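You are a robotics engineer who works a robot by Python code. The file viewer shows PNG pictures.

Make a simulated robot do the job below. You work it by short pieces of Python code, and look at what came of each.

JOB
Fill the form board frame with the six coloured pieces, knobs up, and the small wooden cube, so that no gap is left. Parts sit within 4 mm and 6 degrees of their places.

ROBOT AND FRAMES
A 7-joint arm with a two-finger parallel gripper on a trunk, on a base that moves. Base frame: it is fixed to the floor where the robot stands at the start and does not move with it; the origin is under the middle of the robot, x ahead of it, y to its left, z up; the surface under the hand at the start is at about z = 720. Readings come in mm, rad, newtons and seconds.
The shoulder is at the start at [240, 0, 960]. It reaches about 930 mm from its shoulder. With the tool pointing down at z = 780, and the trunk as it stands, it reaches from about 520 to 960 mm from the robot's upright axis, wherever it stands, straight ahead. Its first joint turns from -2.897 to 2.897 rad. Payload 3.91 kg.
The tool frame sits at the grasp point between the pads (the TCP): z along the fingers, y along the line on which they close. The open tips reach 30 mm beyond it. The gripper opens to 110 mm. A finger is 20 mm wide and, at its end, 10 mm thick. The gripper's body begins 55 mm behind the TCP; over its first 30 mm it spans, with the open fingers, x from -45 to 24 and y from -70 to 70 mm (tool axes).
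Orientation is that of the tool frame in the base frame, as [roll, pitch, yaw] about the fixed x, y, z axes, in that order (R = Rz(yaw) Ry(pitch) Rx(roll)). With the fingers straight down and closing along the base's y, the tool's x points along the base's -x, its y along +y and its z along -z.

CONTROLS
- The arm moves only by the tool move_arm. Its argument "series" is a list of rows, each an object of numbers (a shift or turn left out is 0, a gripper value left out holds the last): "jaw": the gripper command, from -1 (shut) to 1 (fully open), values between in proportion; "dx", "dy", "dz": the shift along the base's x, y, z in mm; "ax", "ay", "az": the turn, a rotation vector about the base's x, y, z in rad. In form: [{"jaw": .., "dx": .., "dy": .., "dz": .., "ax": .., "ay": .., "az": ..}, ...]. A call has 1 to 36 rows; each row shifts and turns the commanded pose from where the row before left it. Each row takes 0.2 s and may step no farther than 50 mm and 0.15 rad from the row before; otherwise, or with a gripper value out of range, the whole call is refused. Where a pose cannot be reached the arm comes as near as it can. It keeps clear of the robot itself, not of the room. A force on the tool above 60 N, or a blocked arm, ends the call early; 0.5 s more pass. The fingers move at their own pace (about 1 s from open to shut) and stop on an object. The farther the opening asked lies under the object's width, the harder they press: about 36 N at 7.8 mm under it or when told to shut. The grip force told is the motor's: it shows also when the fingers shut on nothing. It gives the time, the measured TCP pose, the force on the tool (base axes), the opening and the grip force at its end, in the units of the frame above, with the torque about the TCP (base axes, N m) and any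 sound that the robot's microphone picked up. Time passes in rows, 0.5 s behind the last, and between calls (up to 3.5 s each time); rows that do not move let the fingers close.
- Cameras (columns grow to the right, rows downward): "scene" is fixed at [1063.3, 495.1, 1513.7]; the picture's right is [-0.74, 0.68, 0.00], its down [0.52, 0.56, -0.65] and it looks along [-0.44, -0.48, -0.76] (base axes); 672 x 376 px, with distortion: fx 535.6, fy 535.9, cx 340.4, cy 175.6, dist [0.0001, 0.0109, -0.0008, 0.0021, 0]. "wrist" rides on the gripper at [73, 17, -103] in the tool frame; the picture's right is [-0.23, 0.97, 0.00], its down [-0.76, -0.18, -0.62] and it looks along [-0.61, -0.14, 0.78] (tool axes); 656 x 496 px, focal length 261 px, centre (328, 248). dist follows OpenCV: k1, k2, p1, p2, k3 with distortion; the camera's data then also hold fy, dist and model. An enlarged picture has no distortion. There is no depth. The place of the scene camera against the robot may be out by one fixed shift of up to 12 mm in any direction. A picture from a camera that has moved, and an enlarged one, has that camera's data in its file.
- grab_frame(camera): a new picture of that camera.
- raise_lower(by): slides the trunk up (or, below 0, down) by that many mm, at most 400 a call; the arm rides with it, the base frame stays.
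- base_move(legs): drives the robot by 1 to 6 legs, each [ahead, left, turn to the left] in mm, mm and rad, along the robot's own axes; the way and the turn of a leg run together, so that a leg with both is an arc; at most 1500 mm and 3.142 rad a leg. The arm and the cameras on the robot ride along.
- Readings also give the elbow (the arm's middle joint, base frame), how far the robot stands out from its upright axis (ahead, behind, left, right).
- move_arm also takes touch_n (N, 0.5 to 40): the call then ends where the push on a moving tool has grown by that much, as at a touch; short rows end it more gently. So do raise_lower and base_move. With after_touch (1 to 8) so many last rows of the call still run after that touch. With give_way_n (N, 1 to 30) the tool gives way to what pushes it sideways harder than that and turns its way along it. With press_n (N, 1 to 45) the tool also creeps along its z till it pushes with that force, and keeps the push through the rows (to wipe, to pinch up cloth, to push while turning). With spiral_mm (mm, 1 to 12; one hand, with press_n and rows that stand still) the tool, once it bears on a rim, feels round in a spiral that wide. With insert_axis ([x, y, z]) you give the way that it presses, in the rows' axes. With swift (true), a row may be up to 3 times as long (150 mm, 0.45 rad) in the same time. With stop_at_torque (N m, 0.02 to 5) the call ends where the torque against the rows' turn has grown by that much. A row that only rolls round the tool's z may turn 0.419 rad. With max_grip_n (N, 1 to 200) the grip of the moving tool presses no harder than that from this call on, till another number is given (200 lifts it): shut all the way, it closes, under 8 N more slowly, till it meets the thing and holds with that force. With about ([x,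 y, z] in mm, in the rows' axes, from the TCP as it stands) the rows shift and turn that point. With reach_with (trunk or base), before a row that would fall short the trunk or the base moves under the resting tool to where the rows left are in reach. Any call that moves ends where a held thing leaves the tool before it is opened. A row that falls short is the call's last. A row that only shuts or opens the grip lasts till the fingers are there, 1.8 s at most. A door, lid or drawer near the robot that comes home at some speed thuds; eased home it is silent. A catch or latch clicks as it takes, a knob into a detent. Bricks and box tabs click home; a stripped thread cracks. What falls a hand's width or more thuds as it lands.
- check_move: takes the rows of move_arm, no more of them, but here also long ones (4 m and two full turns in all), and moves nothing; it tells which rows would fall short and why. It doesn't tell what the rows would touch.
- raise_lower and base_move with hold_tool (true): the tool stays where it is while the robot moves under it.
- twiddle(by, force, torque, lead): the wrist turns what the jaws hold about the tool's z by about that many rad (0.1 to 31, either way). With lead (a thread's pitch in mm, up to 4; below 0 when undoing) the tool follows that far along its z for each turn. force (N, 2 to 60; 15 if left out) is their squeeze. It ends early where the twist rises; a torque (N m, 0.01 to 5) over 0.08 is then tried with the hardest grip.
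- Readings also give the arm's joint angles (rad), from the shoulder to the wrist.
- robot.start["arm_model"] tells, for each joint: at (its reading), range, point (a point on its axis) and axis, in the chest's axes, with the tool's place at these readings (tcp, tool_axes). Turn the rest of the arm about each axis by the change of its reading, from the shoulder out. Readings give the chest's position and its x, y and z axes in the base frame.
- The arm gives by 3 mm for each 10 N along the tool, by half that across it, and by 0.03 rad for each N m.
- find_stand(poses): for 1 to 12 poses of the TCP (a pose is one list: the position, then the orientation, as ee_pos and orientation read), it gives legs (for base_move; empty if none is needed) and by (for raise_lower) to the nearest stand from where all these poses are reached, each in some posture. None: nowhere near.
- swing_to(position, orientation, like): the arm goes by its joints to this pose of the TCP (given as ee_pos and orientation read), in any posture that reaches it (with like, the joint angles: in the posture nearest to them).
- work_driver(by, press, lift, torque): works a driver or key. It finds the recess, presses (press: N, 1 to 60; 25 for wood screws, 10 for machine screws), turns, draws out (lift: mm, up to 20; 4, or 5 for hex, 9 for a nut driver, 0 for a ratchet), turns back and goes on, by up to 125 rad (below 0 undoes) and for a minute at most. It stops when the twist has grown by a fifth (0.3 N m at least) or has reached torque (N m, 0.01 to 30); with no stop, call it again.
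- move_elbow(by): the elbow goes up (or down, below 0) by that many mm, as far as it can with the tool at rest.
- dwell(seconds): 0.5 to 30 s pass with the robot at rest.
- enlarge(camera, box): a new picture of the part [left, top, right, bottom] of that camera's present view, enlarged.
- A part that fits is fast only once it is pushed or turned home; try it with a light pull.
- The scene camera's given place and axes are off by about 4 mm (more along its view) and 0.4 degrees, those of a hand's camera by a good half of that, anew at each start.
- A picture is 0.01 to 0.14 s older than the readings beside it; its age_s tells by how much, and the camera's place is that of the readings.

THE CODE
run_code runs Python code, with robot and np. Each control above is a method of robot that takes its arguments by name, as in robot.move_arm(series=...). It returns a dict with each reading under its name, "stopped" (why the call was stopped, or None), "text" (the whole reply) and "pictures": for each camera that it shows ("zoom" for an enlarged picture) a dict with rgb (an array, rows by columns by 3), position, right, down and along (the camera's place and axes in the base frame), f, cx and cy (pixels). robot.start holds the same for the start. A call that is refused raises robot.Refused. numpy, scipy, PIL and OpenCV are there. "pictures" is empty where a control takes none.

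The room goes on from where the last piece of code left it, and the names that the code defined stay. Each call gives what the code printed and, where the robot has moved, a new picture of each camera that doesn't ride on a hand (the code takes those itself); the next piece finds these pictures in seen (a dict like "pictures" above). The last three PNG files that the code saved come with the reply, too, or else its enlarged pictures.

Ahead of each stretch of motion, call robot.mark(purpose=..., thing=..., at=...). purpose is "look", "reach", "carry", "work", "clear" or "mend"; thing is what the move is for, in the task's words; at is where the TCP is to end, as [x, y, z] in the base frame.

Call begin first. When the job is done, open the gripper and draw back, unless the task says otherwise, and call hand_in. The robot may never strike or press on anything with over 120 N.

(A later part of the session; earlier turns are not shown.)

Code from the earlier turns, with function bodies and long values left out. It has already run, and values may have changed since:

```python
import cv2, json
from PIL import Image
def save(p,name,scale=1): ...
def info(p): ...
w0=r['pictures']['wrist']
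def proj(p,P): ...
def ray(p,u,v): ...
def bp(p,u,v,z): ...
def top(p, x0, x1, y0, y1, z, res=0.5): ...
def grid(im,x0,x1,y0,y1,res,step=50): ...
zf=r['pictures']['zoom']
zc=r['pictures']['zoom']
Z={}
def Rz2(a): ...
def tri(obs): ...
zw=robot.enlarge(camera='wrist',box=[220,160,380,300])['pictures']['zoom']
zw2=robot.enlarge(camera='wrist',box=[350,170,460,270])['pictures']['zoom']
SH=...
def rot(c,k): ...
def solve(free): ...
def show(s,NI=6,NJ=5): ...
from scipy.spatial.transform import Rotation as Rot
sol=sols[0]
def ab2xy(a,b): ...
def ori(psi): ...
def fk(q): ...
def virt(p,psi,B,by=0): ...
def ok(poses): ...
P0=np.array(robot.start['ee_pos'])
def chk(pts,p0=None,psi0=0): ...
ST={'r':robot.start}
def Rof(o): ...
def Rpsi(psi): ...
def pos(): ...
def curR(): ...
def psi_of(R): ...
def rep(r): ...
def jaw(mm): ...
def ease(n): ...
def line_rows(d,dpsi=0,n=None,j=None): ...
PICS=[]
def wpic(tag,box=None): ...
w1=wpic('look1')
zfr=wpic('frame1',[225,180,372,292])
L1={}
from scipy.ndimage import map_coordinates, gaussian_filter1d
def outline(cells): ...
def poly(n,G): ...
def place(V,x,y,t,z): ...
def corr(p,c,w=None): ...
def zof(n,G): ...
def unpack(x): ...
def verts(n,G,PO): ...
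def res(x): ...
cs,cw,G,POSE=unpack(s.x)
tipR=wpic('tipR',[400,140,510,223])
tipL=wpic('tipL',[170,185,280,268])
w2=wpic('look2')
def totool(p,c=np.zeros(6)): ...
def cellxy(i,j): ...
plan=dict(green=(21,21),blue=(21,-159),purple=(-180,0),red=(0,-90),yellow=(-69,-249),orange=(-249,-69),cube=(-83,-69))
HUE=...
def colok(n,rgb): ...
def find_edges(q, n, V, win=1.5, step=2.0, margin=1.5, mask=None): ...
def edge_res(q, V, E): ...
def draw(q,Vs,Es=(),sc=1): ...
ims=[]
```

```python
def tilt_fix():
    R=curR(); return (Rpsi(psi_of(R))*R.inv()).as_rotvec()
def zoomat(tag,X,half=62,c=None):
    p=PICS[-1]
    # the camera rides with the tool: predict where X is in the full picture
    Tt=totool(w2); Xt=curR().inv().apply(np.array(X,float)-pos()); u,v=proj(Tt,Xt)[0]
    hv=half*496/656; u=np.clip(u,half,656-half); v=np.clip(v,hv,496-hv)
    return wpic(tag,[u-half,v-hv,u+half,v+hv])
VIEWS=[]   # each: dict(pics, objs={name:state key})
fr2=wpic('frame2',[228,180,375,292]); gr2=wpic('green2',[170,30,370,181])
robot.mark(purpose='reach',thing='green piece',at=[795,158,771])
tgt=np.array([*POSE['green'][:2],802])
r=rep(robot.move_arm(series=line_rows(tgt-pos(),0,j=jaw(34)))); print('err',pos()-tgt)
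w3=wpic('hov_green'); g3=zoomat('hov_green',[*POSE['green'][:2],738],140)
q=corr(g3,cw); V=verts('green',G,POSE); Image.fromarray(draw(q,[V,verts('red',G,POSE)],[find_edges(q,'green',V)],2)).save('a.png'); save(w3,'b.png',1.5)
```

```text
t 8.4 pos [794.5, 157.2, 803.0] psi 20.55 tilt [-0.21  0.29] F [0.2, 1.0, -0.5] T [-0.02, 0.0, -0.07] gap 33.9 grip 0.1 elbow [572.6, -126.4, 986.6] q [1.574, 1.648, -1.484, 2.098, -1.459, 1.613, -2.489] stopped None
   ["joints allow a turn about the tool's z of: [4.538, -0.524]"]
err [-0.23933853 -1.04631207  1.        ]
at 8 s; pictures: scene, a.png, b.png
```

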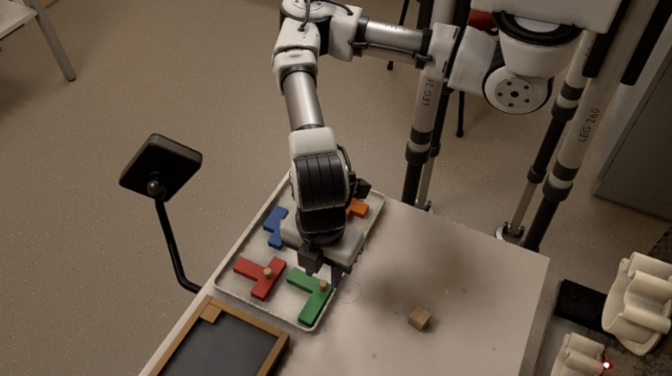

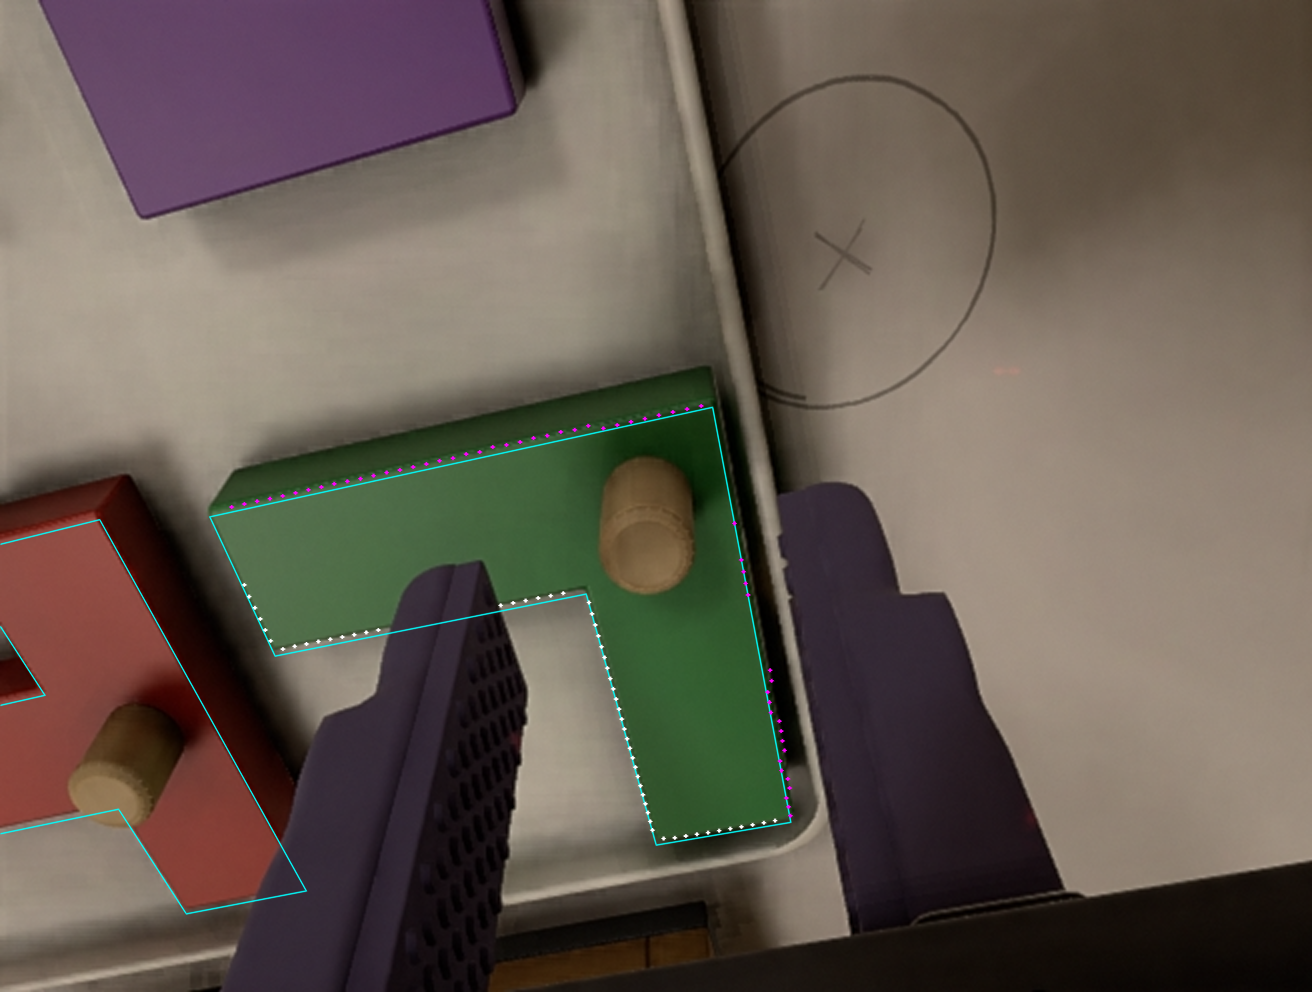

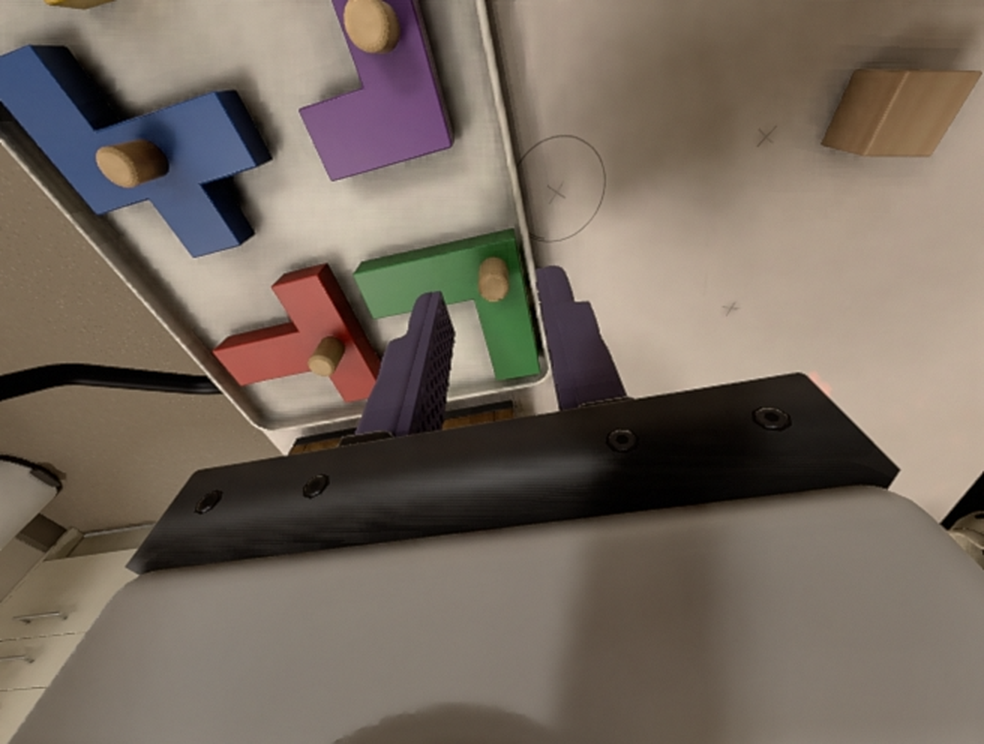

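```python
from scipy.sparse import lil_matrix
G.update(inset=0.45,cinset=0.45,finset=-0.45,fb=-0.6,ffb=-0.2,zp=G['zf']+2)
STATES={n:dict(name=n,held=False,x=np.array(POSE[n],float),z='zf' if n=='frame' else 'zc' if n=='cube' else 'zt') for n in POSE}
OBS=[]; VW={}; CAL=dict(s=cs.copy(),w=cw.copy())
def viewid(p): return ('s',) if 'ee' not in p else tuple(np.round(p['position'],1))+tuple(np.round(p['along'],3))
for p in (w0,zw,zw2): p['ee']=P0.copy(); p['R']=Rof(robot.start['orientation'])
def cam(p,held=False,CAL_=None,VW_=None):
    CAL_=CAL_ or CAL; VW_=VW if VW_ is None else VW_
    if 'ee' not in p: return corr(p,CAL_['s'])
    if held:
        q=corr(p,CAL_['w']); M=np.c_[p['right'],p['down'],p['along']]; U,_,Vt=np.linalg.svd(M); M=U@Vt
        Rt=MOUNT_R@M.T   # base -> tool, through the fixed mount
        q.update(position=Rt@(q['position']-p['position'])+MOUNT_P,right=Rt@q['right'],down=Rt@q['down'],along=Rt@q['along']); return q
    return corr(p,CAL_['w'],VW_.get(viewid(p),np.zeros(6)))
tt=[totool(p) for p in (w0,w1,w2,w3)]
print([t['position'].round(2).tolist() for t in tt],[t['along'].round(4).tolist() for t in tt])
MOUNT_P=np.mean([t['position'] for t in tt],0); U,_,Vt=np.linalg.svd(np.mean([np.c_[t['right'],t['down'],t['along']] for t in tt],0)); MOUNT_R=U@Vt
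def sverts(k,G_=None,x=None):
    G_=G_ or G; s=STATES[k]; x=s['x'] if x is None else x; V=poly(s['name'],G_)
    if not s['held']: return place(V,x[0],x[1],x[2],G_[s['z']])
    # held: in a tool frame turned z-up (x'=-x, y'=y, z'=-z)
    W=place(V,0,0,x[2],0); W=Rot.from_rotvec(np.radians([x[4],x[5],0])).apply(W)+[x[0],x[1],x[3]]
    return W*[-1,1,-1]
def upcam(q):
    q=dict(q)
    for k in ('position','right','down','along'): q[k]=q[k]*np.array([-1,1,-1])
    return q
def camv(p,k,G_=None,x=None,CAL_=None,VW_=None):
    h=STATES[k]['held']; q=cam(p,h,CAL_,VW_); V=sverts(k,G_,x)
    return (upcam(q),V*[-1,1,-1]) if h else (q,V)
def summarize(q,V,E):
    out=[]
    if len(E)==0: return np.zeros((0,5))
    r_=edge_res(q,V,E)
    for e in np.unique(E[:,0]):
        m=E[:,0]==e; F=E[m]; r=r_[m]
        if len(F)<4: continue
        f=F[:,4].mean()
        if -0.04<f<0.14: continue
        t=np.linalg.norm(F[:,1:3]-F[0,1:3],axis=1); best=None
        for i in range(len(F)):
            for j in range(i+2,len(F),2):
                c=np.polyfit(t[[i,j]],r[[i,j]],1); inl=np.abs(np.polyval(c,t)-r)<0.13
                if best is None or inl.sum()>best.sum(): best=inl
        if best.sum()<4 or best.sum()<0.5*len(F): continue
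        Q=F[best,1:3]; c=Q.mean(0); d=np.linalg.svd(Q-c)[2][0]; s_=(Q-c)@d; sd=s_.std()
        sig=(0.07 if f<0 else 0.16)*max(1,np.sqrt(8/best.sum()))*max(1,((V[int(e)]-q['position'])@q['along'])/q['f']/0.25)
        for sg in(-1,1): out.append((e,*(c+sg*sd*d),sig,f))
    return np.array(out).reshape(-1,5)
def add(p,keys,win=1.5,mask=None):
    Es=[]
    for k in keys:
        q,V=camv(p,k); E=find_edges(q,STATES[k]['name'],V,win=win,mask=mask); S=summarize(q,V,E); Es.append(E)
        OBS[:]=[o for o in OBS if not(o['p'] is p and o['k']==k)]
        if len(S): OBS.append(dict(p=p,k=k,S=S))
    if 'ee' in p: VW.setdefault(viewid(p),np.zeros(6))
    return Es
def ores(o,G_=None,x=None,CAL_=None,VW_=None):
    G_=G_ or G; q,V=camv(o['p'],o['k'],G_,x,CAL_,VW_); S=o['S']
    fr=STATES[o['k']]['name']=='frame'
    return edge_res(q,V,S)-(S[:,4]>0)*(G_['ffb'] if fr else G_['fb'])
GK=['pitch','inset','cinset','finset','zt','zf','zc','zp','fb','ffb']
GP=dict(pitch=(25.5,1),inset=(.5,.5),cinset=(.5,.5),finset=(-.5,.5),zt=(738,5),zf=(739,5),zc=(744,5),zp=(741,5),fb=(-.6,.4),ffb=(0,.4))
VS=np.array([.35,.35,.35,.06,.06,.06])
def adjust(verbose=True):
    ks=[k for k in STATES if any(o['k']==k for o in OBS)]; vs=list(VW)
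    sl={}; x=[]; 
    def put(key,v): sl[key]=slice(len(x),len(x)+len(v)); x.extend(v)
    put('s',CAL['s']); put('w',CAL['w']); put('G',[G[k] for k in GK])
    for k in ks: put(('k',k),STATES[k]['x'])
    for v in vs: put(('v',v),VW[v])
    x=np.array(x,float); xi=x.copy()
    mu=x.copy(); sg=np.full(len(x),30.)
    mu[sl['s']]=0; sg[sl['s']]=[8,8,8,.4,.4,.4]; mu[sl['w']]=0; sg[sl['w']]=[1.5,1.5,1.5,.25,.25,.25]
    mu[sl['G']]=[GP[k][0] for k in GK]; sg[sl['G']]=[GP[k][1] for k in GK]
    for v in vs: mu[sl[('v',v)]]=0; sg[sl[('v',v)]]=VS
    for k in ks:
        if 'prior' in STATES[k]: mu[sl[('k',k)]],sg[sl[('k',k)]]=STATES[k]['prior']
    def one(o,x):
        G_=dict(G); G_.update(zip(GK,x[sl['G']])); v=viewid(o['p'])
        return ores(o,G_,x[sl[('k',o['k'])]],dict(s=x[sl['s']],w=x[sl['w']]),{v:x[sl[('v',v)]]} if v in VW else {})/o['S'][:,3]
    for it in range(4):
        H=np.diag(1/sg**2); g=(x-mu)/sg**2; allr=[]
        for o in OBS:
            v=viewid(o['p']); ii=np.r_[sl['w' if 'ee' in o['p'] else 's'],sl['G'],sl[('k',o['k'])]]
            if v in VW and not STATES[o['k']]['held']: ii=np.r_[ii,sl[('v',v)]]
            r=one(o,x)
            if it in(0,2) or 'J' not in o:
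                J=np.zeros((len(r),len(ii)))
                for c,i in enumerate(ii):
                    y=x.copy(); y[i]+=1e-3; J[:,c]=(one(o,y)-r)/1e-3
                o['J']=J
            J=o['J']; w=1/(1+(r/2.5)**2) if it else 1/np.maximum(1,np.abs(r)/5)
            H[np.ix_(ii,ii)]+=J.T@(J*w[:,None]); g[ii]+=J.T@(w*r); allr+=list(r)
        x=x-np.linalg.solve(H,g)
    sd=np.sqrt(np.diag(np.linalg.inv(H)))
    CAL['s']=x[sl['s']]; CAL['w']=x[sl['w']]; G.update(zip(GK,map(float,x[sl['G']])))
    for k in ks: STATES[k]['x']=x[sl[('k',k)]]; STATES[k]['sd']=sd[sl[('k',k)]]
    for v in vs: VW[v]=x[sl[('v',v)]]
    if verbose:
        print('n',len(allr),'med|r|',np.median(np.abs(allr)).round(2),'out',int((np.abs(allr)>4).sum()),'cw',CAL['w'].round(2),sd[sl['w']].round(2))
        print({k:(round(G[k],2),round(float(s),2)) for k,s in zip(GK,sd[sl['G']])}); print('last views',[VW[v].round(2).tolist() for v in vs[-3:]])
h3=[wpic('hov_green_l',[0,0,328,248]),wpic('hov_green_r',[480,0,656,133])]
base=[(Z[n],[n]) for n in Z]+[(zf,['frame']),(zc,['cube']),(zw,['orange','purple','blue','yellow']),(zw2,['cube']),(zfr,['frame']),(fr2,['frame']),(gr2,['green','red','blue','purple']),(g3,['green','red','purple']),(h3[0],['blue','purple']),(h3[1],['cube'])]+[(L1[n],[n]) for n in L1]
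import time; t0=time.time()
for win in (2.0,1.0):
    for p,ks in base: add(p,ks,win)
    adjust()
for k,s in STATES.items(): print(k,s['x'].round(2),s['sd'].round(2))
print(time.time()-t0)
```

```text
[[71.8, 15.18, -104.97], [71.65, 15.91, -103.2], [72.65, 15.42, -102.82], [72.81, 17.5, -102.59]] [[-0.6093, -0.1431, 0.78], [-0.6075, -0.1402, 0.7818], [-0.607, -0.1415, 0.782], [-0.6058, -0.1418, 0.7829]]
n 350 med|r| 0.46 out 1 cw [ 0.39  0.25  0.4  -0.01 -0.14  0.05] [1.23 1.32 1.32 0.05 0.09 0.11]
{'pitch': (25.59, 0.05), 'inset': (0.4, 0.03), 'cinset': (0.15, 0.05), 'finset': (-0.46, 0.14), 'zt': (737.92, 1.39), 'zf': (739.8, 1.43), 'zc': (743.74, 1.38), 'zp': (741.0, 5.0), 'fb': (-0.56, 0.05), 'ffb': (0.15, 0.3)}
last views [[-0.85, -0.16, 0.68, -0.03, 0.03, -0.0], [0.35, 0.51, 0.17, 0.04, -0.01, -0.02], [0.5, -0.26, 0.01, 0.0, -0.11, -0.02]]
n 354 med|r| 0.49 out 0 cw [ 0.47  0.26  0.4   0.01 -0.14  0.04] [1.23 1.32 1.32 0.05 0.09 0.11]
{'pitch': (25.58, 0.05), 'inset': (0.33, 0.02), 'cinset': (0.1, 0.04), 'finset': (-0.42, 0.13), 'zt': (737.95, 1.39), 'zf': (739.9, 1.43), 'zc': (743.73, 1.38), 'zp': (741.0, 5.0), 'fb': (-0.66, 0.05), 'ffb': (0.2, 0.3)}
last views [[-0.79, -0.12, 0.74, -0.03, 0.04, -0.01], [0.33, 0.5, 0.08, 0.04, -0.02, -0.01], [0.45, -0.29, -0.01, 0.01, -0.11, -0.01]]
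yellow [661.1   -1.34  18.42] [1.58 1.41 0.15]
orange [646.25  56.12  21.19] [1.49 1.34 0.16]
blue [766.5   22.04  21.19] [1.55 1.39 0.14]
purple [717.14 111.07  21.15] [1.41 1.28 0.14]
red [846.71  80.5   21.13] [1.48 1.36 0.14]
green [794.6  157.96  19.84] [1.36 1.26 0.14]
cube [716.99 296.5    7.07] [1.19 1.12 0.22]
frame [953.97  71.76  21.11] [1.55 1.46 0.14]
7.129179000854492
at 8 s; pictures: 173_zoom.png, 174_zoom.png
```

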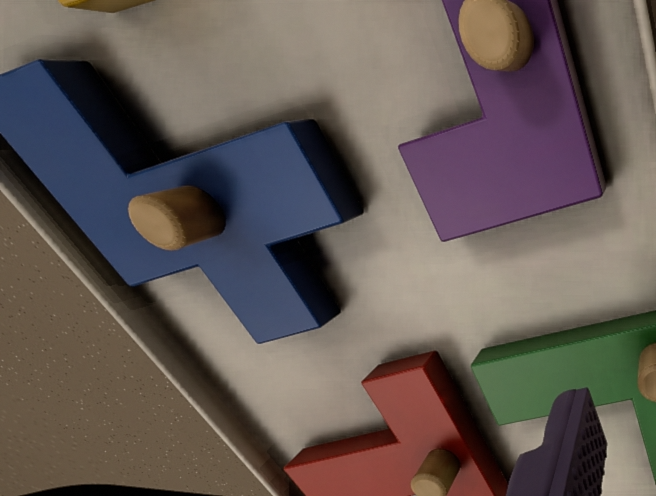

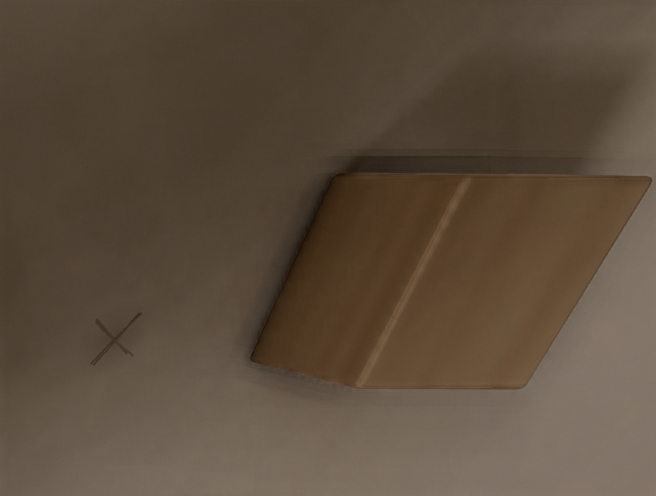

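```python
MOUNT_P=np.array([72.6,16.6,-103.2]); VS=np.array([.6,.6,.6,.1,.1,.1])
a=wpic('hg_a',[280,190,390,273]); b=wpic('hg_b',[190,45,310,136]); c=wpic('hg_c',[540,30,656,118]); d=wpic('hg_d',[90,85,200,168])
ims=[]
for p,k in ((a,'green'),(b,'purple'),(c,'cube'),(d,'blue')):
    E=add(p,[k],1.0); q,V=camv(p,k); ims.append(draw(q,[],E)); r_=edge_res(q,V,E[0]); E=E[0]
    print(k,[(int(e),round(float(np.median(r_[E[:,0]==e])),2),round(float(E[E[:,0]==e,4].mean()),1)) for e in np.unique(E[:,0])])
Image.fromarray(np.vstack([np.hstack(ims[:2]),np.hstack(ims[2:])])).save('a.png')
Image.fromarray(np.hstack([cv2.resize(ims[0][250:496,150:480],None,fx=2,fy=2,interpolation=cv2.INTER_CUBIC),cv2.resize(ims[1][250:496,100:430],None,fx=2,fy=2,interpolation=cv2.INTER_CUBIC)])).save('b.png')
adjust()
```

```text
green [(1, -0.07, -0.4), (2, 0.03, -0.1), (3, 0.09, -0.6), (4, 0.17, 0.0)]
purple [(0, 0.02, -0.3), (1, -0.05, -0.0), (2, -0.04, -0.4), (3, -0.02, -0.1), (4, -0.07, 0.1)]
cube [(0, -0.19, 0.6), (1, -0.01, -0.1), (2, 0.04, -0.7), (3, -0.26, 0.0)]
blue [(1, -0.1, -0.0), (2, -0.04, -0.7), (4, -0.81, 0.6), (5, 0.09, -0.0), (6, -0.58, 0.5)]
n 378 med|r| 0.49 out 0 cw [ 0.43  0.28  0.43 -0.02 -0.14  0.01] [1.36 1.34 1.34 0.06 0.1  0.13]
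{'pitch': (25.57, 0.06), 'inset': (0.34, 0.02), 'cinset': (0.06, 0.04), 'finset': (-0.43, 0.13), 'zt': (738.18, 1.47), 'zf': (740.2, 1.51), 'zc': (743.77, 1.46), 'zp': (741.0, 5.0), 'fb': (-0.66, 0.05), 'ffb': (0.17, 0.3)}
last views [[-0.94, -0.11, 0.75, -0.02, 0.02, -0.02], [0.39, 0.64, 0.16, 0.03, -0.0, -0.03], [0.51, -0.28, 0.08, -0.01, -0.11, -0.02]]
at 8 s; pictures: a.png, b.png
```

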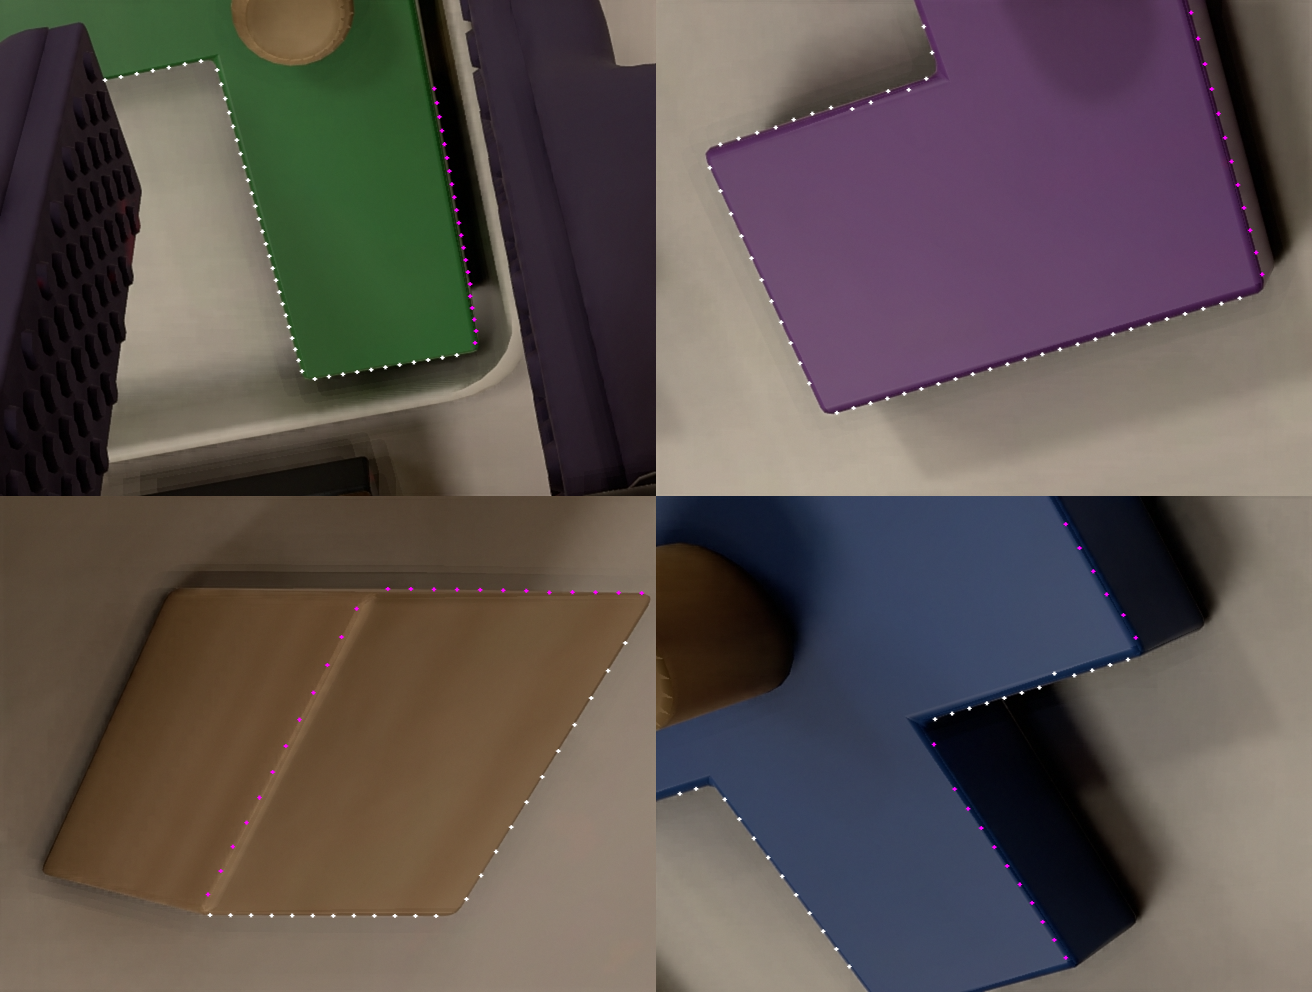

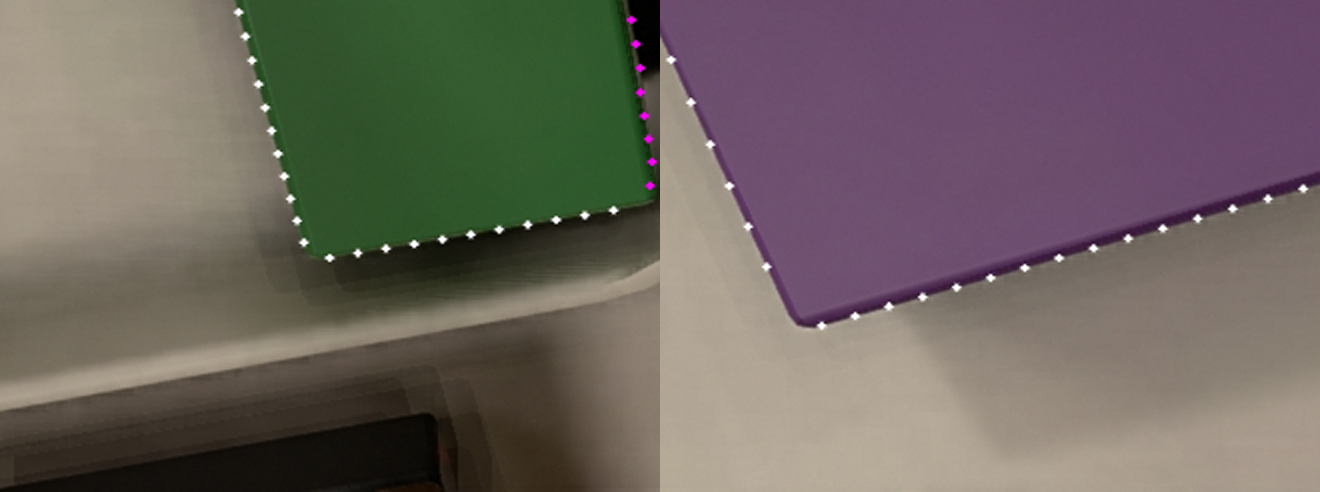

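```python
def drop(p,top,bot,z):
    q=cam(p); X=bp(q,*top,z); zs=np.arange(0,40,.1); uv=proj(q,X-np.outer(zs,[0,0,1])); e=np.linalg.norm(uv-bot,axis=1); return zs[e.argmin()].round(1),e.min().round(1)
print('piece',drop(d,(1141-656,655-496),(1204-656,627-496),G['zt']),drop(d,(1074-656,966-496),(1137-656,920-496),G['zt']),drop(Z['purple'],(1027-672,668-378),(1026-672,695-378),G['zt']),drop(g3,(713/2,402/2),(711/2,365/2),G['zt']))
print('cube',drop(c,(205,915-496),(43,873-496),G['zc']),drop(zc,(517/1.5,361/1.5),(503/1.5,425/1.5),G['zc']))
print('frame depth',drop(zfr,(388/2,442/2),(410/2,408/2),G['zf']),drop(zf,(573/2,339/2),(580/2,358/2),G['zf']),'outer',drop(zfr,(979/2,119/2),(978/2,97/2),G['zf']),drop(zfr,(979/2,119/2),(977/2,74/2),G['zf']))
print('knob',tri([(cam(Z['green']),1088-672,861-756),(cam(g3),648/2,551/2)]))
from scipy.optimize import linprog
import itertools
CELL={}
for n,(o,k) in sol.items():
    for a_,b_ in rot(SH[n],k): CELL[(a_+o[0],b_+o[1])]=n
def nbrs(n,ax,sg):
    out=set()
    for c_,m in CELL.items():
        if m==n:
            c2=(c_[0]+sg*(ax==0),c_[1]+sg*(ax==1)); m2=CELL.get(c2,'wall')
            if m2!=n: out.add(m2)
    return out
gp,gw=0.68,0.77
def lp(order,ax):
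    # x_n: final offsets, e_n: entry offset, h: half window at entry
    N=len(order); A=[];b=[]; ix={n:i for i,n in enumerate(order)}
    for n in order:
        for sg in(-1,1):
            for m in nbrs(n,ax,sg):
                if m!='wall' and ix[m]>ix[n]: continue
                for base_,hh in((0,0),(N,1)):
                    r=np.zeros(3*N+1); r[base_+ix[n]]=sg; r[2*N+ix[n]]=hh
                    if m!='wall': r[ix[m]]=-sg
                    A.append(r); b.append(gw if m=='wall' else gp)
        r=np.zeros(3*N+1); r[-1]=1; r[2*N+ix[n]]=-1; A.append(r); b.append(0)
    c_=np.zeros(3*N+1); c_[-1]=-100; c_[2*N:3*N]=-1
    s=linprog(c_,A,b,bounds=[(-3,3)]*N+[(-6,6)]*N+[(0,2.2)]*N+[(0,3)]); return s.x
best=[]
six=[n for n in sol if n!='cube']
for o in itertools.permutations(six):
    o=list(o)+['cube']; xa,xb=lp(o,0),lp(o,1); h=np.r_[xa[14:21],xb[14:21]]
    best.append((np.sum(np.exp(-(h/0.7)**2)),o,xa,xb))
best.sort(key=lambda t:t[0])
def pr(t): print(round(t[0],2),t[1],'\n  ha',t[2][14:21].round(2),'xa',t[2][:7].round(2),'\n  hb',t[3][14:21].round(2),'xb',t[3][:7].round(2))
for t in best[:4]: pr(t)
print()
for t in [t for t in best if t[1][0]=='green'][:6]: pr(t)
pr([t for t in best if t[1]==['green','blue','purple','red','yellow','orange','cube']][0])
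```

```text
piece (np.float64(13.8), np.float64(0.4)) (np.float64(14.6), np.float64(0.7)) (np.float64(14.5), np.float64(1.3)) (np.float64(15.3), np.float64(1.1))
cube (np.float64(24.2), np.float64(1.0)) (np.float64(25.2), np.float64(2.0))
frame depth (np.float64(12.0), np.float64(5.2)) (np.float64(8.4), np.float64(0.4)) outer (np.float64(7.9), np.float64(0.0)) (np.float64(16.5), np.float64(0.0))
knob (array([794.33844989, 157.66636696, 756.74815921]), [np.float64(0.24536317851342127), np.float64(0.24536317851351386)])
0.8 ['green', 'blue', 'purple', 'red', 'yellow', 'orange', 'cube'] 
  ha [2.2  2.2  2.2  1.45 1.45 1.11 1.45] xa [-0.77 -0.77 -1.45  0.77 -1.45 -1.45  0.77] 
  hb [2.2  1.11 0.9  2.2  0.9  0.9  1.45] xb [ 0.77  0.34 -0.77 -0.77 -0.34  0.77 -1.45]
0.91 ['green', 'purple', 'blue', 'red', 'yellow', 'orange', 'cube'] 
  ha [2.2  2.2  0.73 0.73 1.45 1.11 1.45] xa [-0.77 -0.   -0.77  0.77 -1.45 -1.45  0.77] 
  hb [2.2  2.2  1.11 2.2  1.45 1.45 1.45] xb [ 0.77 -0.77 -0.77 -0.77 -1.45  0.77 -1.45]
0.91 ['purple', 'green', 'blue', 'red', 'yellow', 'orange', 'cube'] 
  ha [2.2  2.2  0.73 0.73 1.45 1.11 1.45] xa [-0.   -0.77 -0.77  0.77 -1.45 -1.45  0.77] 
  hb [2.2  2.2  1.11 2.2  1.45 1.45 1.45] xb [-0.77  0.77 -0.77 -0.77 -1.45  0.77 -1.45]
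0.91 ['green', 'purple', 'red', 'blue', 'yellow', 'orange', 'cube'] 
  ha [2.2  2.2  0.73 0.73 1.45 1.11 1.45] xa [-0.77 -0.    0.77 -0.77 -1.45 -1.45  0.77] 
  hb [2.2  2.2  2.2  1.11 1.45 1.45 1.45] xb [ 0.77 -0.77 -0.77 -0.77 -1.45  0.77 -1.45]

0.8 ['green', 'blue', 'purple', 'red', 'yellow', 'orange', 'cube'] 
  ha [2.2  2.2  2.2  1.45 1.45 1.11 1.45] xa [-0.77 -0.77 -1.45  0.77 -1.45 -1.45  0.77] 
  hb [2.2  1.11 0.9  2.2  0.9  0.9  1.45] xb [ 0.77  0.34 -0.77 -0.77 -0.34  0.77 -1.45]
0.91 ['green', 'purple', 'blue', 'red', 'yellow', 'orange', 'cube'] 
  ha [2.2  2.2  0.73 0.73 1.45 1.11 1.45] xa [-0.77 -0.   -0.77  0.77 -1.45 -1.45  0.77] 
  hb [2.2  2.2  1.11 2.2  1.45 1.45 1.45] xb [ 0.77 -0.77 -0.77 -0.77 -1.45  0.77 -1.45]
0.91 ['green', 'purple', 'red', 'blue', 'yellow', 'orange', 'cube'] 
  ha [2.2  2.2  0.73 0.73 1.45 1.11 1.45] xa [-0.77 -0.    0.77 -0.77 -1.45 -1.45  0.77] 
  hb [2.2  2.2  2.2  1.11 1.45 1.45 1.45] xb [ 0.77 -0.77 -0.77 -0.77 -1.45  0.77 -1.45]
0.97 ['green', 'blue', 'purple', 'orange', 'red', 'yellow', 'cube'] 
  ha [2.2  2.2  2.2  1.11 1.45 0.9  0.9 ] xa [-0.77 -0.77 -1.45 -0.34  0.77 -1.45  0.77] 
  hb [2.2  1.11 0.9  2.2  2.2  0.9  1.45] xb [ 0.77  0.34 -0.77  0.77 -0.77  1.45 -1.45]
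0.97 ['green', 'blue', 'orange', 'purple', 'red', 'yellow', 'cube'] 
  ha [2.2  2.2  1.11 2.2  1.45 0.9  0.9 ] xa [-0.77 -0.77 -0.34 -1.45  0.77 -1.45  0.77] 
  hb [2.2  1.11 2.2  0.9  2.2  0.9  1.45] xb [ 0.77  0.34  0.77 -0.77 -0.77  1.45 -1.45]
0.97 ['green', 'blue', 'purple', 'red', 'orange', 'yellow', 'cube'] 
  ha [2.2  2.2  2.2  1.45 1.11 0.9  0.9 ] xa [-0.77 -0.77 -1.45  0.77 -0.34 -1.45  0.77] 
  hb [2.2  1.11 0.9  2.2  2.2  0.9  1.45] xb [ 0.77  0.34 -0.77 -0.77  0.77  1.45 -1.45]
0.8 ['green', 'blue', 'purple', 'red', 'yellow', 'orange', 'cube'] 
  ha [2.2  2.2  2.2  1.45 1.45 1.11 1.45] xa [-0.77 -0.77 -1.45  0.77 -1.45 -1.45  0.77] 
  hb [2.2  1.11 0.9  2.2  0.9  0.9  1.45] xb [ 0.77  0.34 -0.77 -0.77 -0.34  0.77 -1.45]
at 8 s; pictures: none, as the robot has not moved
```

```python
G.update(zp=746.5); GP['zp']=(746.5,3); GP['cinset']=(.4,.3)
def est_tool(p):
    # tool pose in the adjusted world, from the adjusted camera
    qw=cam(p); qt=cam(p,True)
    Mw=np.c_[qw['right'],qw['down'],qw['along']]; Mt=np.c_[qt['right'],qt['down'],qt['along']]
    R=Mw@Mt.T; return qw['position']-R@qt['position'],Rot.from_matrix(R)
T,R=est_tool(g3); print(T.round(2),psi_of(R),pos())
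tgt=np.array([*STATES['green']['x'][:2],771.5])
rows=line_rows(tgt-T,0,n=4)+[dict(),dict(jaw=-1),dict()]
r=rep(robot.move_arm(series=rows))
g4=wpic('grip_green',[200,110,440,291]); save(g4,'a.png',2)
```

```text
[794.5  157.56 802.47] 20.503287008329142 [794.5 157.2 803. ]
t 10.5 pos [795.3, 159.0, 770.5] psi 20.55 tilt [-0.21  0.29] F [0.4, 0.8, -0.4] T [-0.02, 0.02, -0.01] gap 11.6 grip 36.2 elbow [575.0, -127.6, 972.9] q [1.573, 1.611, -1.55, 2.103, -1.524, 1.574, -2.485] stopped None
   ['mean force: [-0.03, -0.11, 0.1]', "joints allow a turn about the tool's z of: [5.411, -0.524]"]
at 11 s; pictures: scene, a.png
```

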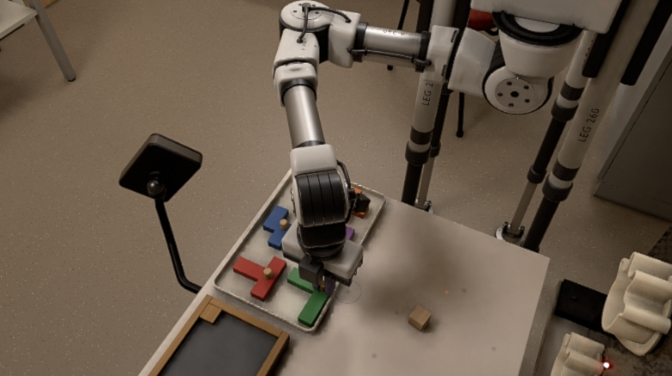

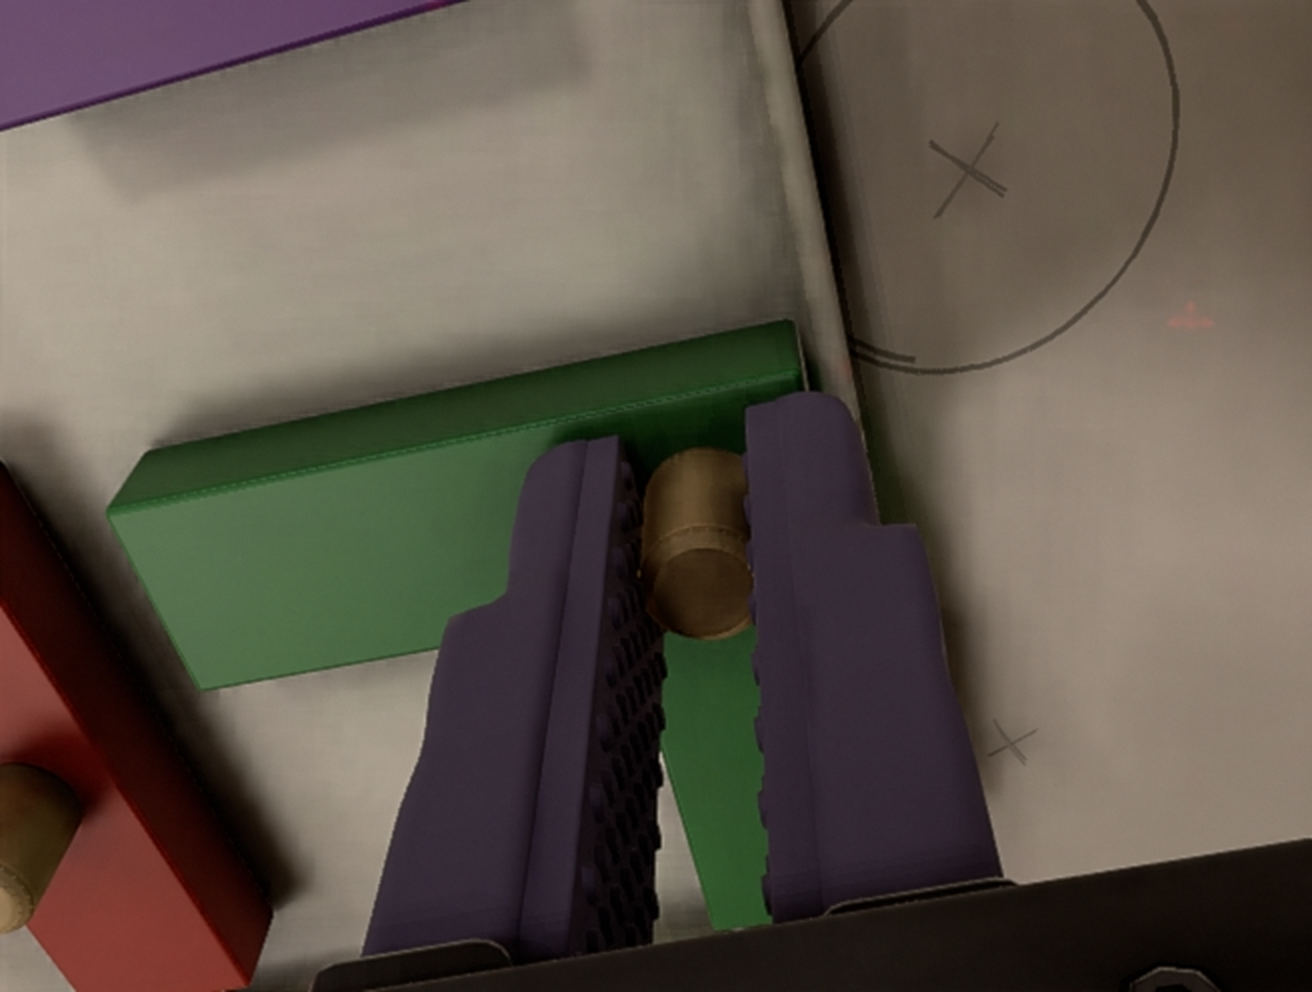

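```python
G.update(th=14.5,cth=24.6); GP.update(th=(14.5,1),cth=(24.6,1)); GK=GK+['th','cth'] if 'th' not in GK else GK
def sverts(k,G_=None,x=None):
    G_=G_ or G; s=STATES[k]; x=s['x'] if x is None else x; V=poly(s['name'],G_)
    t=G_['cth'] if s['name']=='cube' else 8.2 if s['name']=='frame' else G_['th']
    if not s['held']: return np.r_[place(V,x[0],x[1],x[2],G_[s['z']]),place(V,x[0],x[1],x[2],G_[s['z']]-t)]
    W=np.r_[place(V,0,0,x[2],0),place(V,0,0,x[2],-t)]; W=Rot.from_rotvec(np.radians([x[4],x[5],0])).apply(W)+[x[0],x[1],x[3]]
    return W*[-1,1,-1]
def nxt(e,N): return (e//N)*N+(e%N+1)%N
def edge_res(q,V,E):
    if len(E)==0: return np.zeros(0)
    e=E[:,0].astype(int); A=V[e]-q['position']; B=V[nxt(e,len(V)//2)]-q['position']
    N=np.cross(A,B); N/=np.linalg.norm(N,axis=1)[:,None]
    D=q['along']+((E[:,1]-q['cx'])/q['f'])[:,None]*q['right']+((E[:,2]-q['cy'])/q['f'])[:,None]*q['down']; D/=np.linalg.norm(D,axis=1)[:,None]
    return (N*D).sum(1)*np.linalg.norm((A+B)/2,axis=1)
if 'find_top' not in globals(): find_top=find_edges
def colok(n,rgb):
    h,s_,v=cv2.cvtColor(np.float32(rgb/255.).reshape(1,1,3),cv2.COLOR_RGB2HSV)[0,0]
    lo,hi=HUE[n]; smin=0.42 if n in('frame','fout') else 0.27 if n=='purple' else 0.3
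    return (lo<=h<=hi or lo<=h+360<=hi) and s_>smin and v>VMIN[0]*(1 if n in('purple','blue','green') else 1.25)
VMIN=[0.2]; HUE['purple']=(262,315)
def find_edges(q,n,V,win=1.5,mask=None,bottom=False):
    N=len(V)//2; VMIN[0]=0.17; E=find_top(q,n,V[:N],win=win,mask=mask)
    if n=='cube': E=E[E[:,4]<0]
    if bottom and n!='frame':
        VMIN[0]=0.07; B=find_top(q,n,V[N:],win=win,mask=mask); B=B[B[:,4]>0.2]; B[:,0]+=N; B[:,4]*=-1
        # drop bottom edges hidden behind the piece's own top face
        tp=proj(q,V[:N]).astype(np.float32); B=B[[cv2.pointPolygonTest(tp,(float(u),float(v)),True)<-4 for u,v in B[:,1:3]]] if len(B) else B
        E=np.r_[E,B]
    return E
def tcam(p): return upcam(cam(p,True))
def fingermask(p,gap):
    q=tcam(p); m=np.zeros(p['rgb'].shape[:2],np.uint8)
    for sg in(-1,1):
        for (z0,z1,t,w) in [(-30.5,-8,11,11),(-10,60,17,13)]:
            P=np.array([(x,sg*y,z) for x in(-w,w) for y in(gap/2-0.6,gap/2+t) for z in(z0,z1)])
            cv2.fillConvexPoly(m,cv2.convexHull(np.int32(proj(q,P))),1)
    # the gripper body
    B=np.array([(95,312),(536,247),(660,300),(660,500),(60,500)],float); B=(B-[328,248])/260.8*p['f']+[p['cx'],p['cy']]
    cv2.fillPoly(m,[np.int32(B)],1); return m>0
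def prism_mask(q,V,m,knob=None):
    N=len(V)//2
    if ((V-q['position'])@q['along']).min()<10: return
    uv=np.int32(np.clip(proj(q,V),-9000,9000)); cv2.fillPoly(m,[uv[:N]],1)
    for i in range(N): j=(i+1)%N; cv2.fillPoly(m,[uv[[i,j,j+N,i+N]]],1)
def knob_mask(p,k,m):
    s=STATES[k]
    if s['name'] in('cube','frame'): return
    q,V=camv(p,k); x=s['x']; a=np.linspace(0,2*np.pi,16)
    P=np.array([(x[0]+7.6*np.cos(t),x[1]+7.6*np.sin(t),V[0,2]+h) for t in a for h in(0,19)])
    if ((P-q['position'])@q['along']).min()>10: cv2.fillConvexPoly(m,cv2.convexHull(np.int32(np.clip(proj(q,P),-9000,9000))),1)
def add(p,keys,win=1.5,mask=None):
    Es=[]; H,W=p['rgb'].shape[:2]
    m0=np.zeros((H,W),np.uint8)
    if 'gap' in p: m0[fingermask(p,p['gap'])]=1
    for k in keys: knob_mask(p,k,m0)
    for k in keys:
        m=m0.copy(); s=STATES[k]
        for k2 in keys:
            s2=STATES[k2]
            if k2==k: continue
            if (s2['held'] and not s['held']) or (s['name']=='frame' and s2.get('z')=='zp') or (s2['name']=='cube' and not s['held']): prism_mask(*camv(p,k2),m)
        q,V=camv(p,k); E=find_edges(q,s['name'],V,win=win,mask=m>0,bottom=(s['held'] and not p.get('nobottom')) or s.get('z')=='zc'); S=summarize(q,V,E); Es.append(E)
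        OBS[:]=[o for o in OBS if not(o['p'] is p and o['k']==k)]
        if len(S): OBS.append(dict(p=p,k=k,S=S))
    if 'ee' in p: VW.setdefault(viewid(p),np.zeros(6))
    return Es
def overlay(p,keys,sc=1,lines=True):
    im=cv2.resize(p['rgb'],None,fx=sc,fy=sc,interpolation=cv2.INTER_CUBIC)
    for k in keys:
        q,V=camv(p,k); N=len(V)//2
        if lines and ((V-q['position'])@q['along']).min()>10: cv2.polylines(im,[np.int32((proj(q,V[:N])*sc-.5)*16)],True,(0,255,255),1,cv2.LINE_AA,4)
        for o in OBS:
            if o['p'] is p and o['k']==k:
                for (e,u,v,sg,f),r in zip(o['S'],ores(o)): cv2.circle(im,(int((u*sc-.5)*16),int((v*sc-.5)*16)),56,(255,0,0) if abs(r)>3*sg else (255,255,255) if f<0 else (255,0,255),1,cv2.LINE_AA,4)
    return im
_wpic=wpic if '_wpic' not in globals() else _wpic
def wpic(tag,box=None):
    p=_wpic(tag,box); p['gap']=ST['r']['finger_gap']; return p
OBS[:]=[o for o in OBS if o['k']!='cube']
for p in (zc,zw2,L1['cube'],h3[1],c): add(p,['cube'],1.2)
g4['gap']=11.6; g4b=wpic('grip_green_w',[60,0,400,257])
STATES['green@g']=dict(name='green',held=False,x=STATES['green']['x'].copy(),z='zt')
for win in(2.5,1.0):
    add(g4,['green@g','red','purple'],win); add(g4b,['green@g','red','purple','blue'],win); adjust(win==1.0)
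def make_held(n,p,krest):
    T,R=est_tool(p); s=STATES[krest]; Ru=R*Rot.from_matrix(np.diag([-1.,1,-1]))
    t=Ru.inv().apply(np.r_[s['x'][:2],G[s['z']]]-T); Rp=Ru.inv()*Rot.from_euler('z',s['x'][2],degrees=True)
    yaw=np.degrees(np.arctan2(*Rp.apply([1,0,0])[[1,0]])); tl=np.degrees((Rp*Rot.from_euler('z',-yaw,degrees=True)).as_rotvec())
    x=np.array([t[0],t[1],yaw,t[2],tl[0],tl[1]]); STATES[n+'@h']=dict(name=n,held=True,x=x,prior=(x.copy(),np.array([.5,.5,1,.3,.6,.6]))); print('held',x.round(2),'tool',T.round(2),round(psi_of(R),2))
print(STATES['green']['x'],STATES['green@g']['x'],STATES['cube']['x']); make_held('green',g4,'green@g')
Image.fromarray(overlay(g4,['green@g','red','purple'],2)).save('a.png')
```

```text
n 424 med|r| 0.43 out 3 cw [ 0.13  0.31  0.36 -0.   -0.12  0.04] [1.32 1.34 1.34 0.06 0.1  0.13]
{'pitch': (25.64, 0.06), 'inset': (0.34, 0.02), 'cinset': (0.52, 0.06), 'finset': (-0.45, 0.13), 'zt': (737.34, 1.41), 'zf': (739.41, 1.45), 'zc': (744.04, 1.41), 'zp': (746.5, 3.0), 'fb': (-0.67, 0.04), 'ffb': (0.17, 0.3), 'th': (14.5, 1.0), 'cth': (24.62, 0.19)}
last views [[0.43, 0.61, 0.22, 0.01, -0.02, -0.02], [0.67, -0.38, -0.1, 0.03, -0.06, 0.01], [0.15, -0.12, 0.38, 0.02, 0.04, 0.01]]
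[794.99073934 157.71721874  19.84954225] [794.75819057 158.41383497  19.5493352 ] [717.35423573 296.48775273   7.02454106]
held [ -0.43   0.22  -0.97 -33.07   0.11  -0.33] tool [795.39 158.49 770.41] 20.52
at 11 s; pictures: a.png
```

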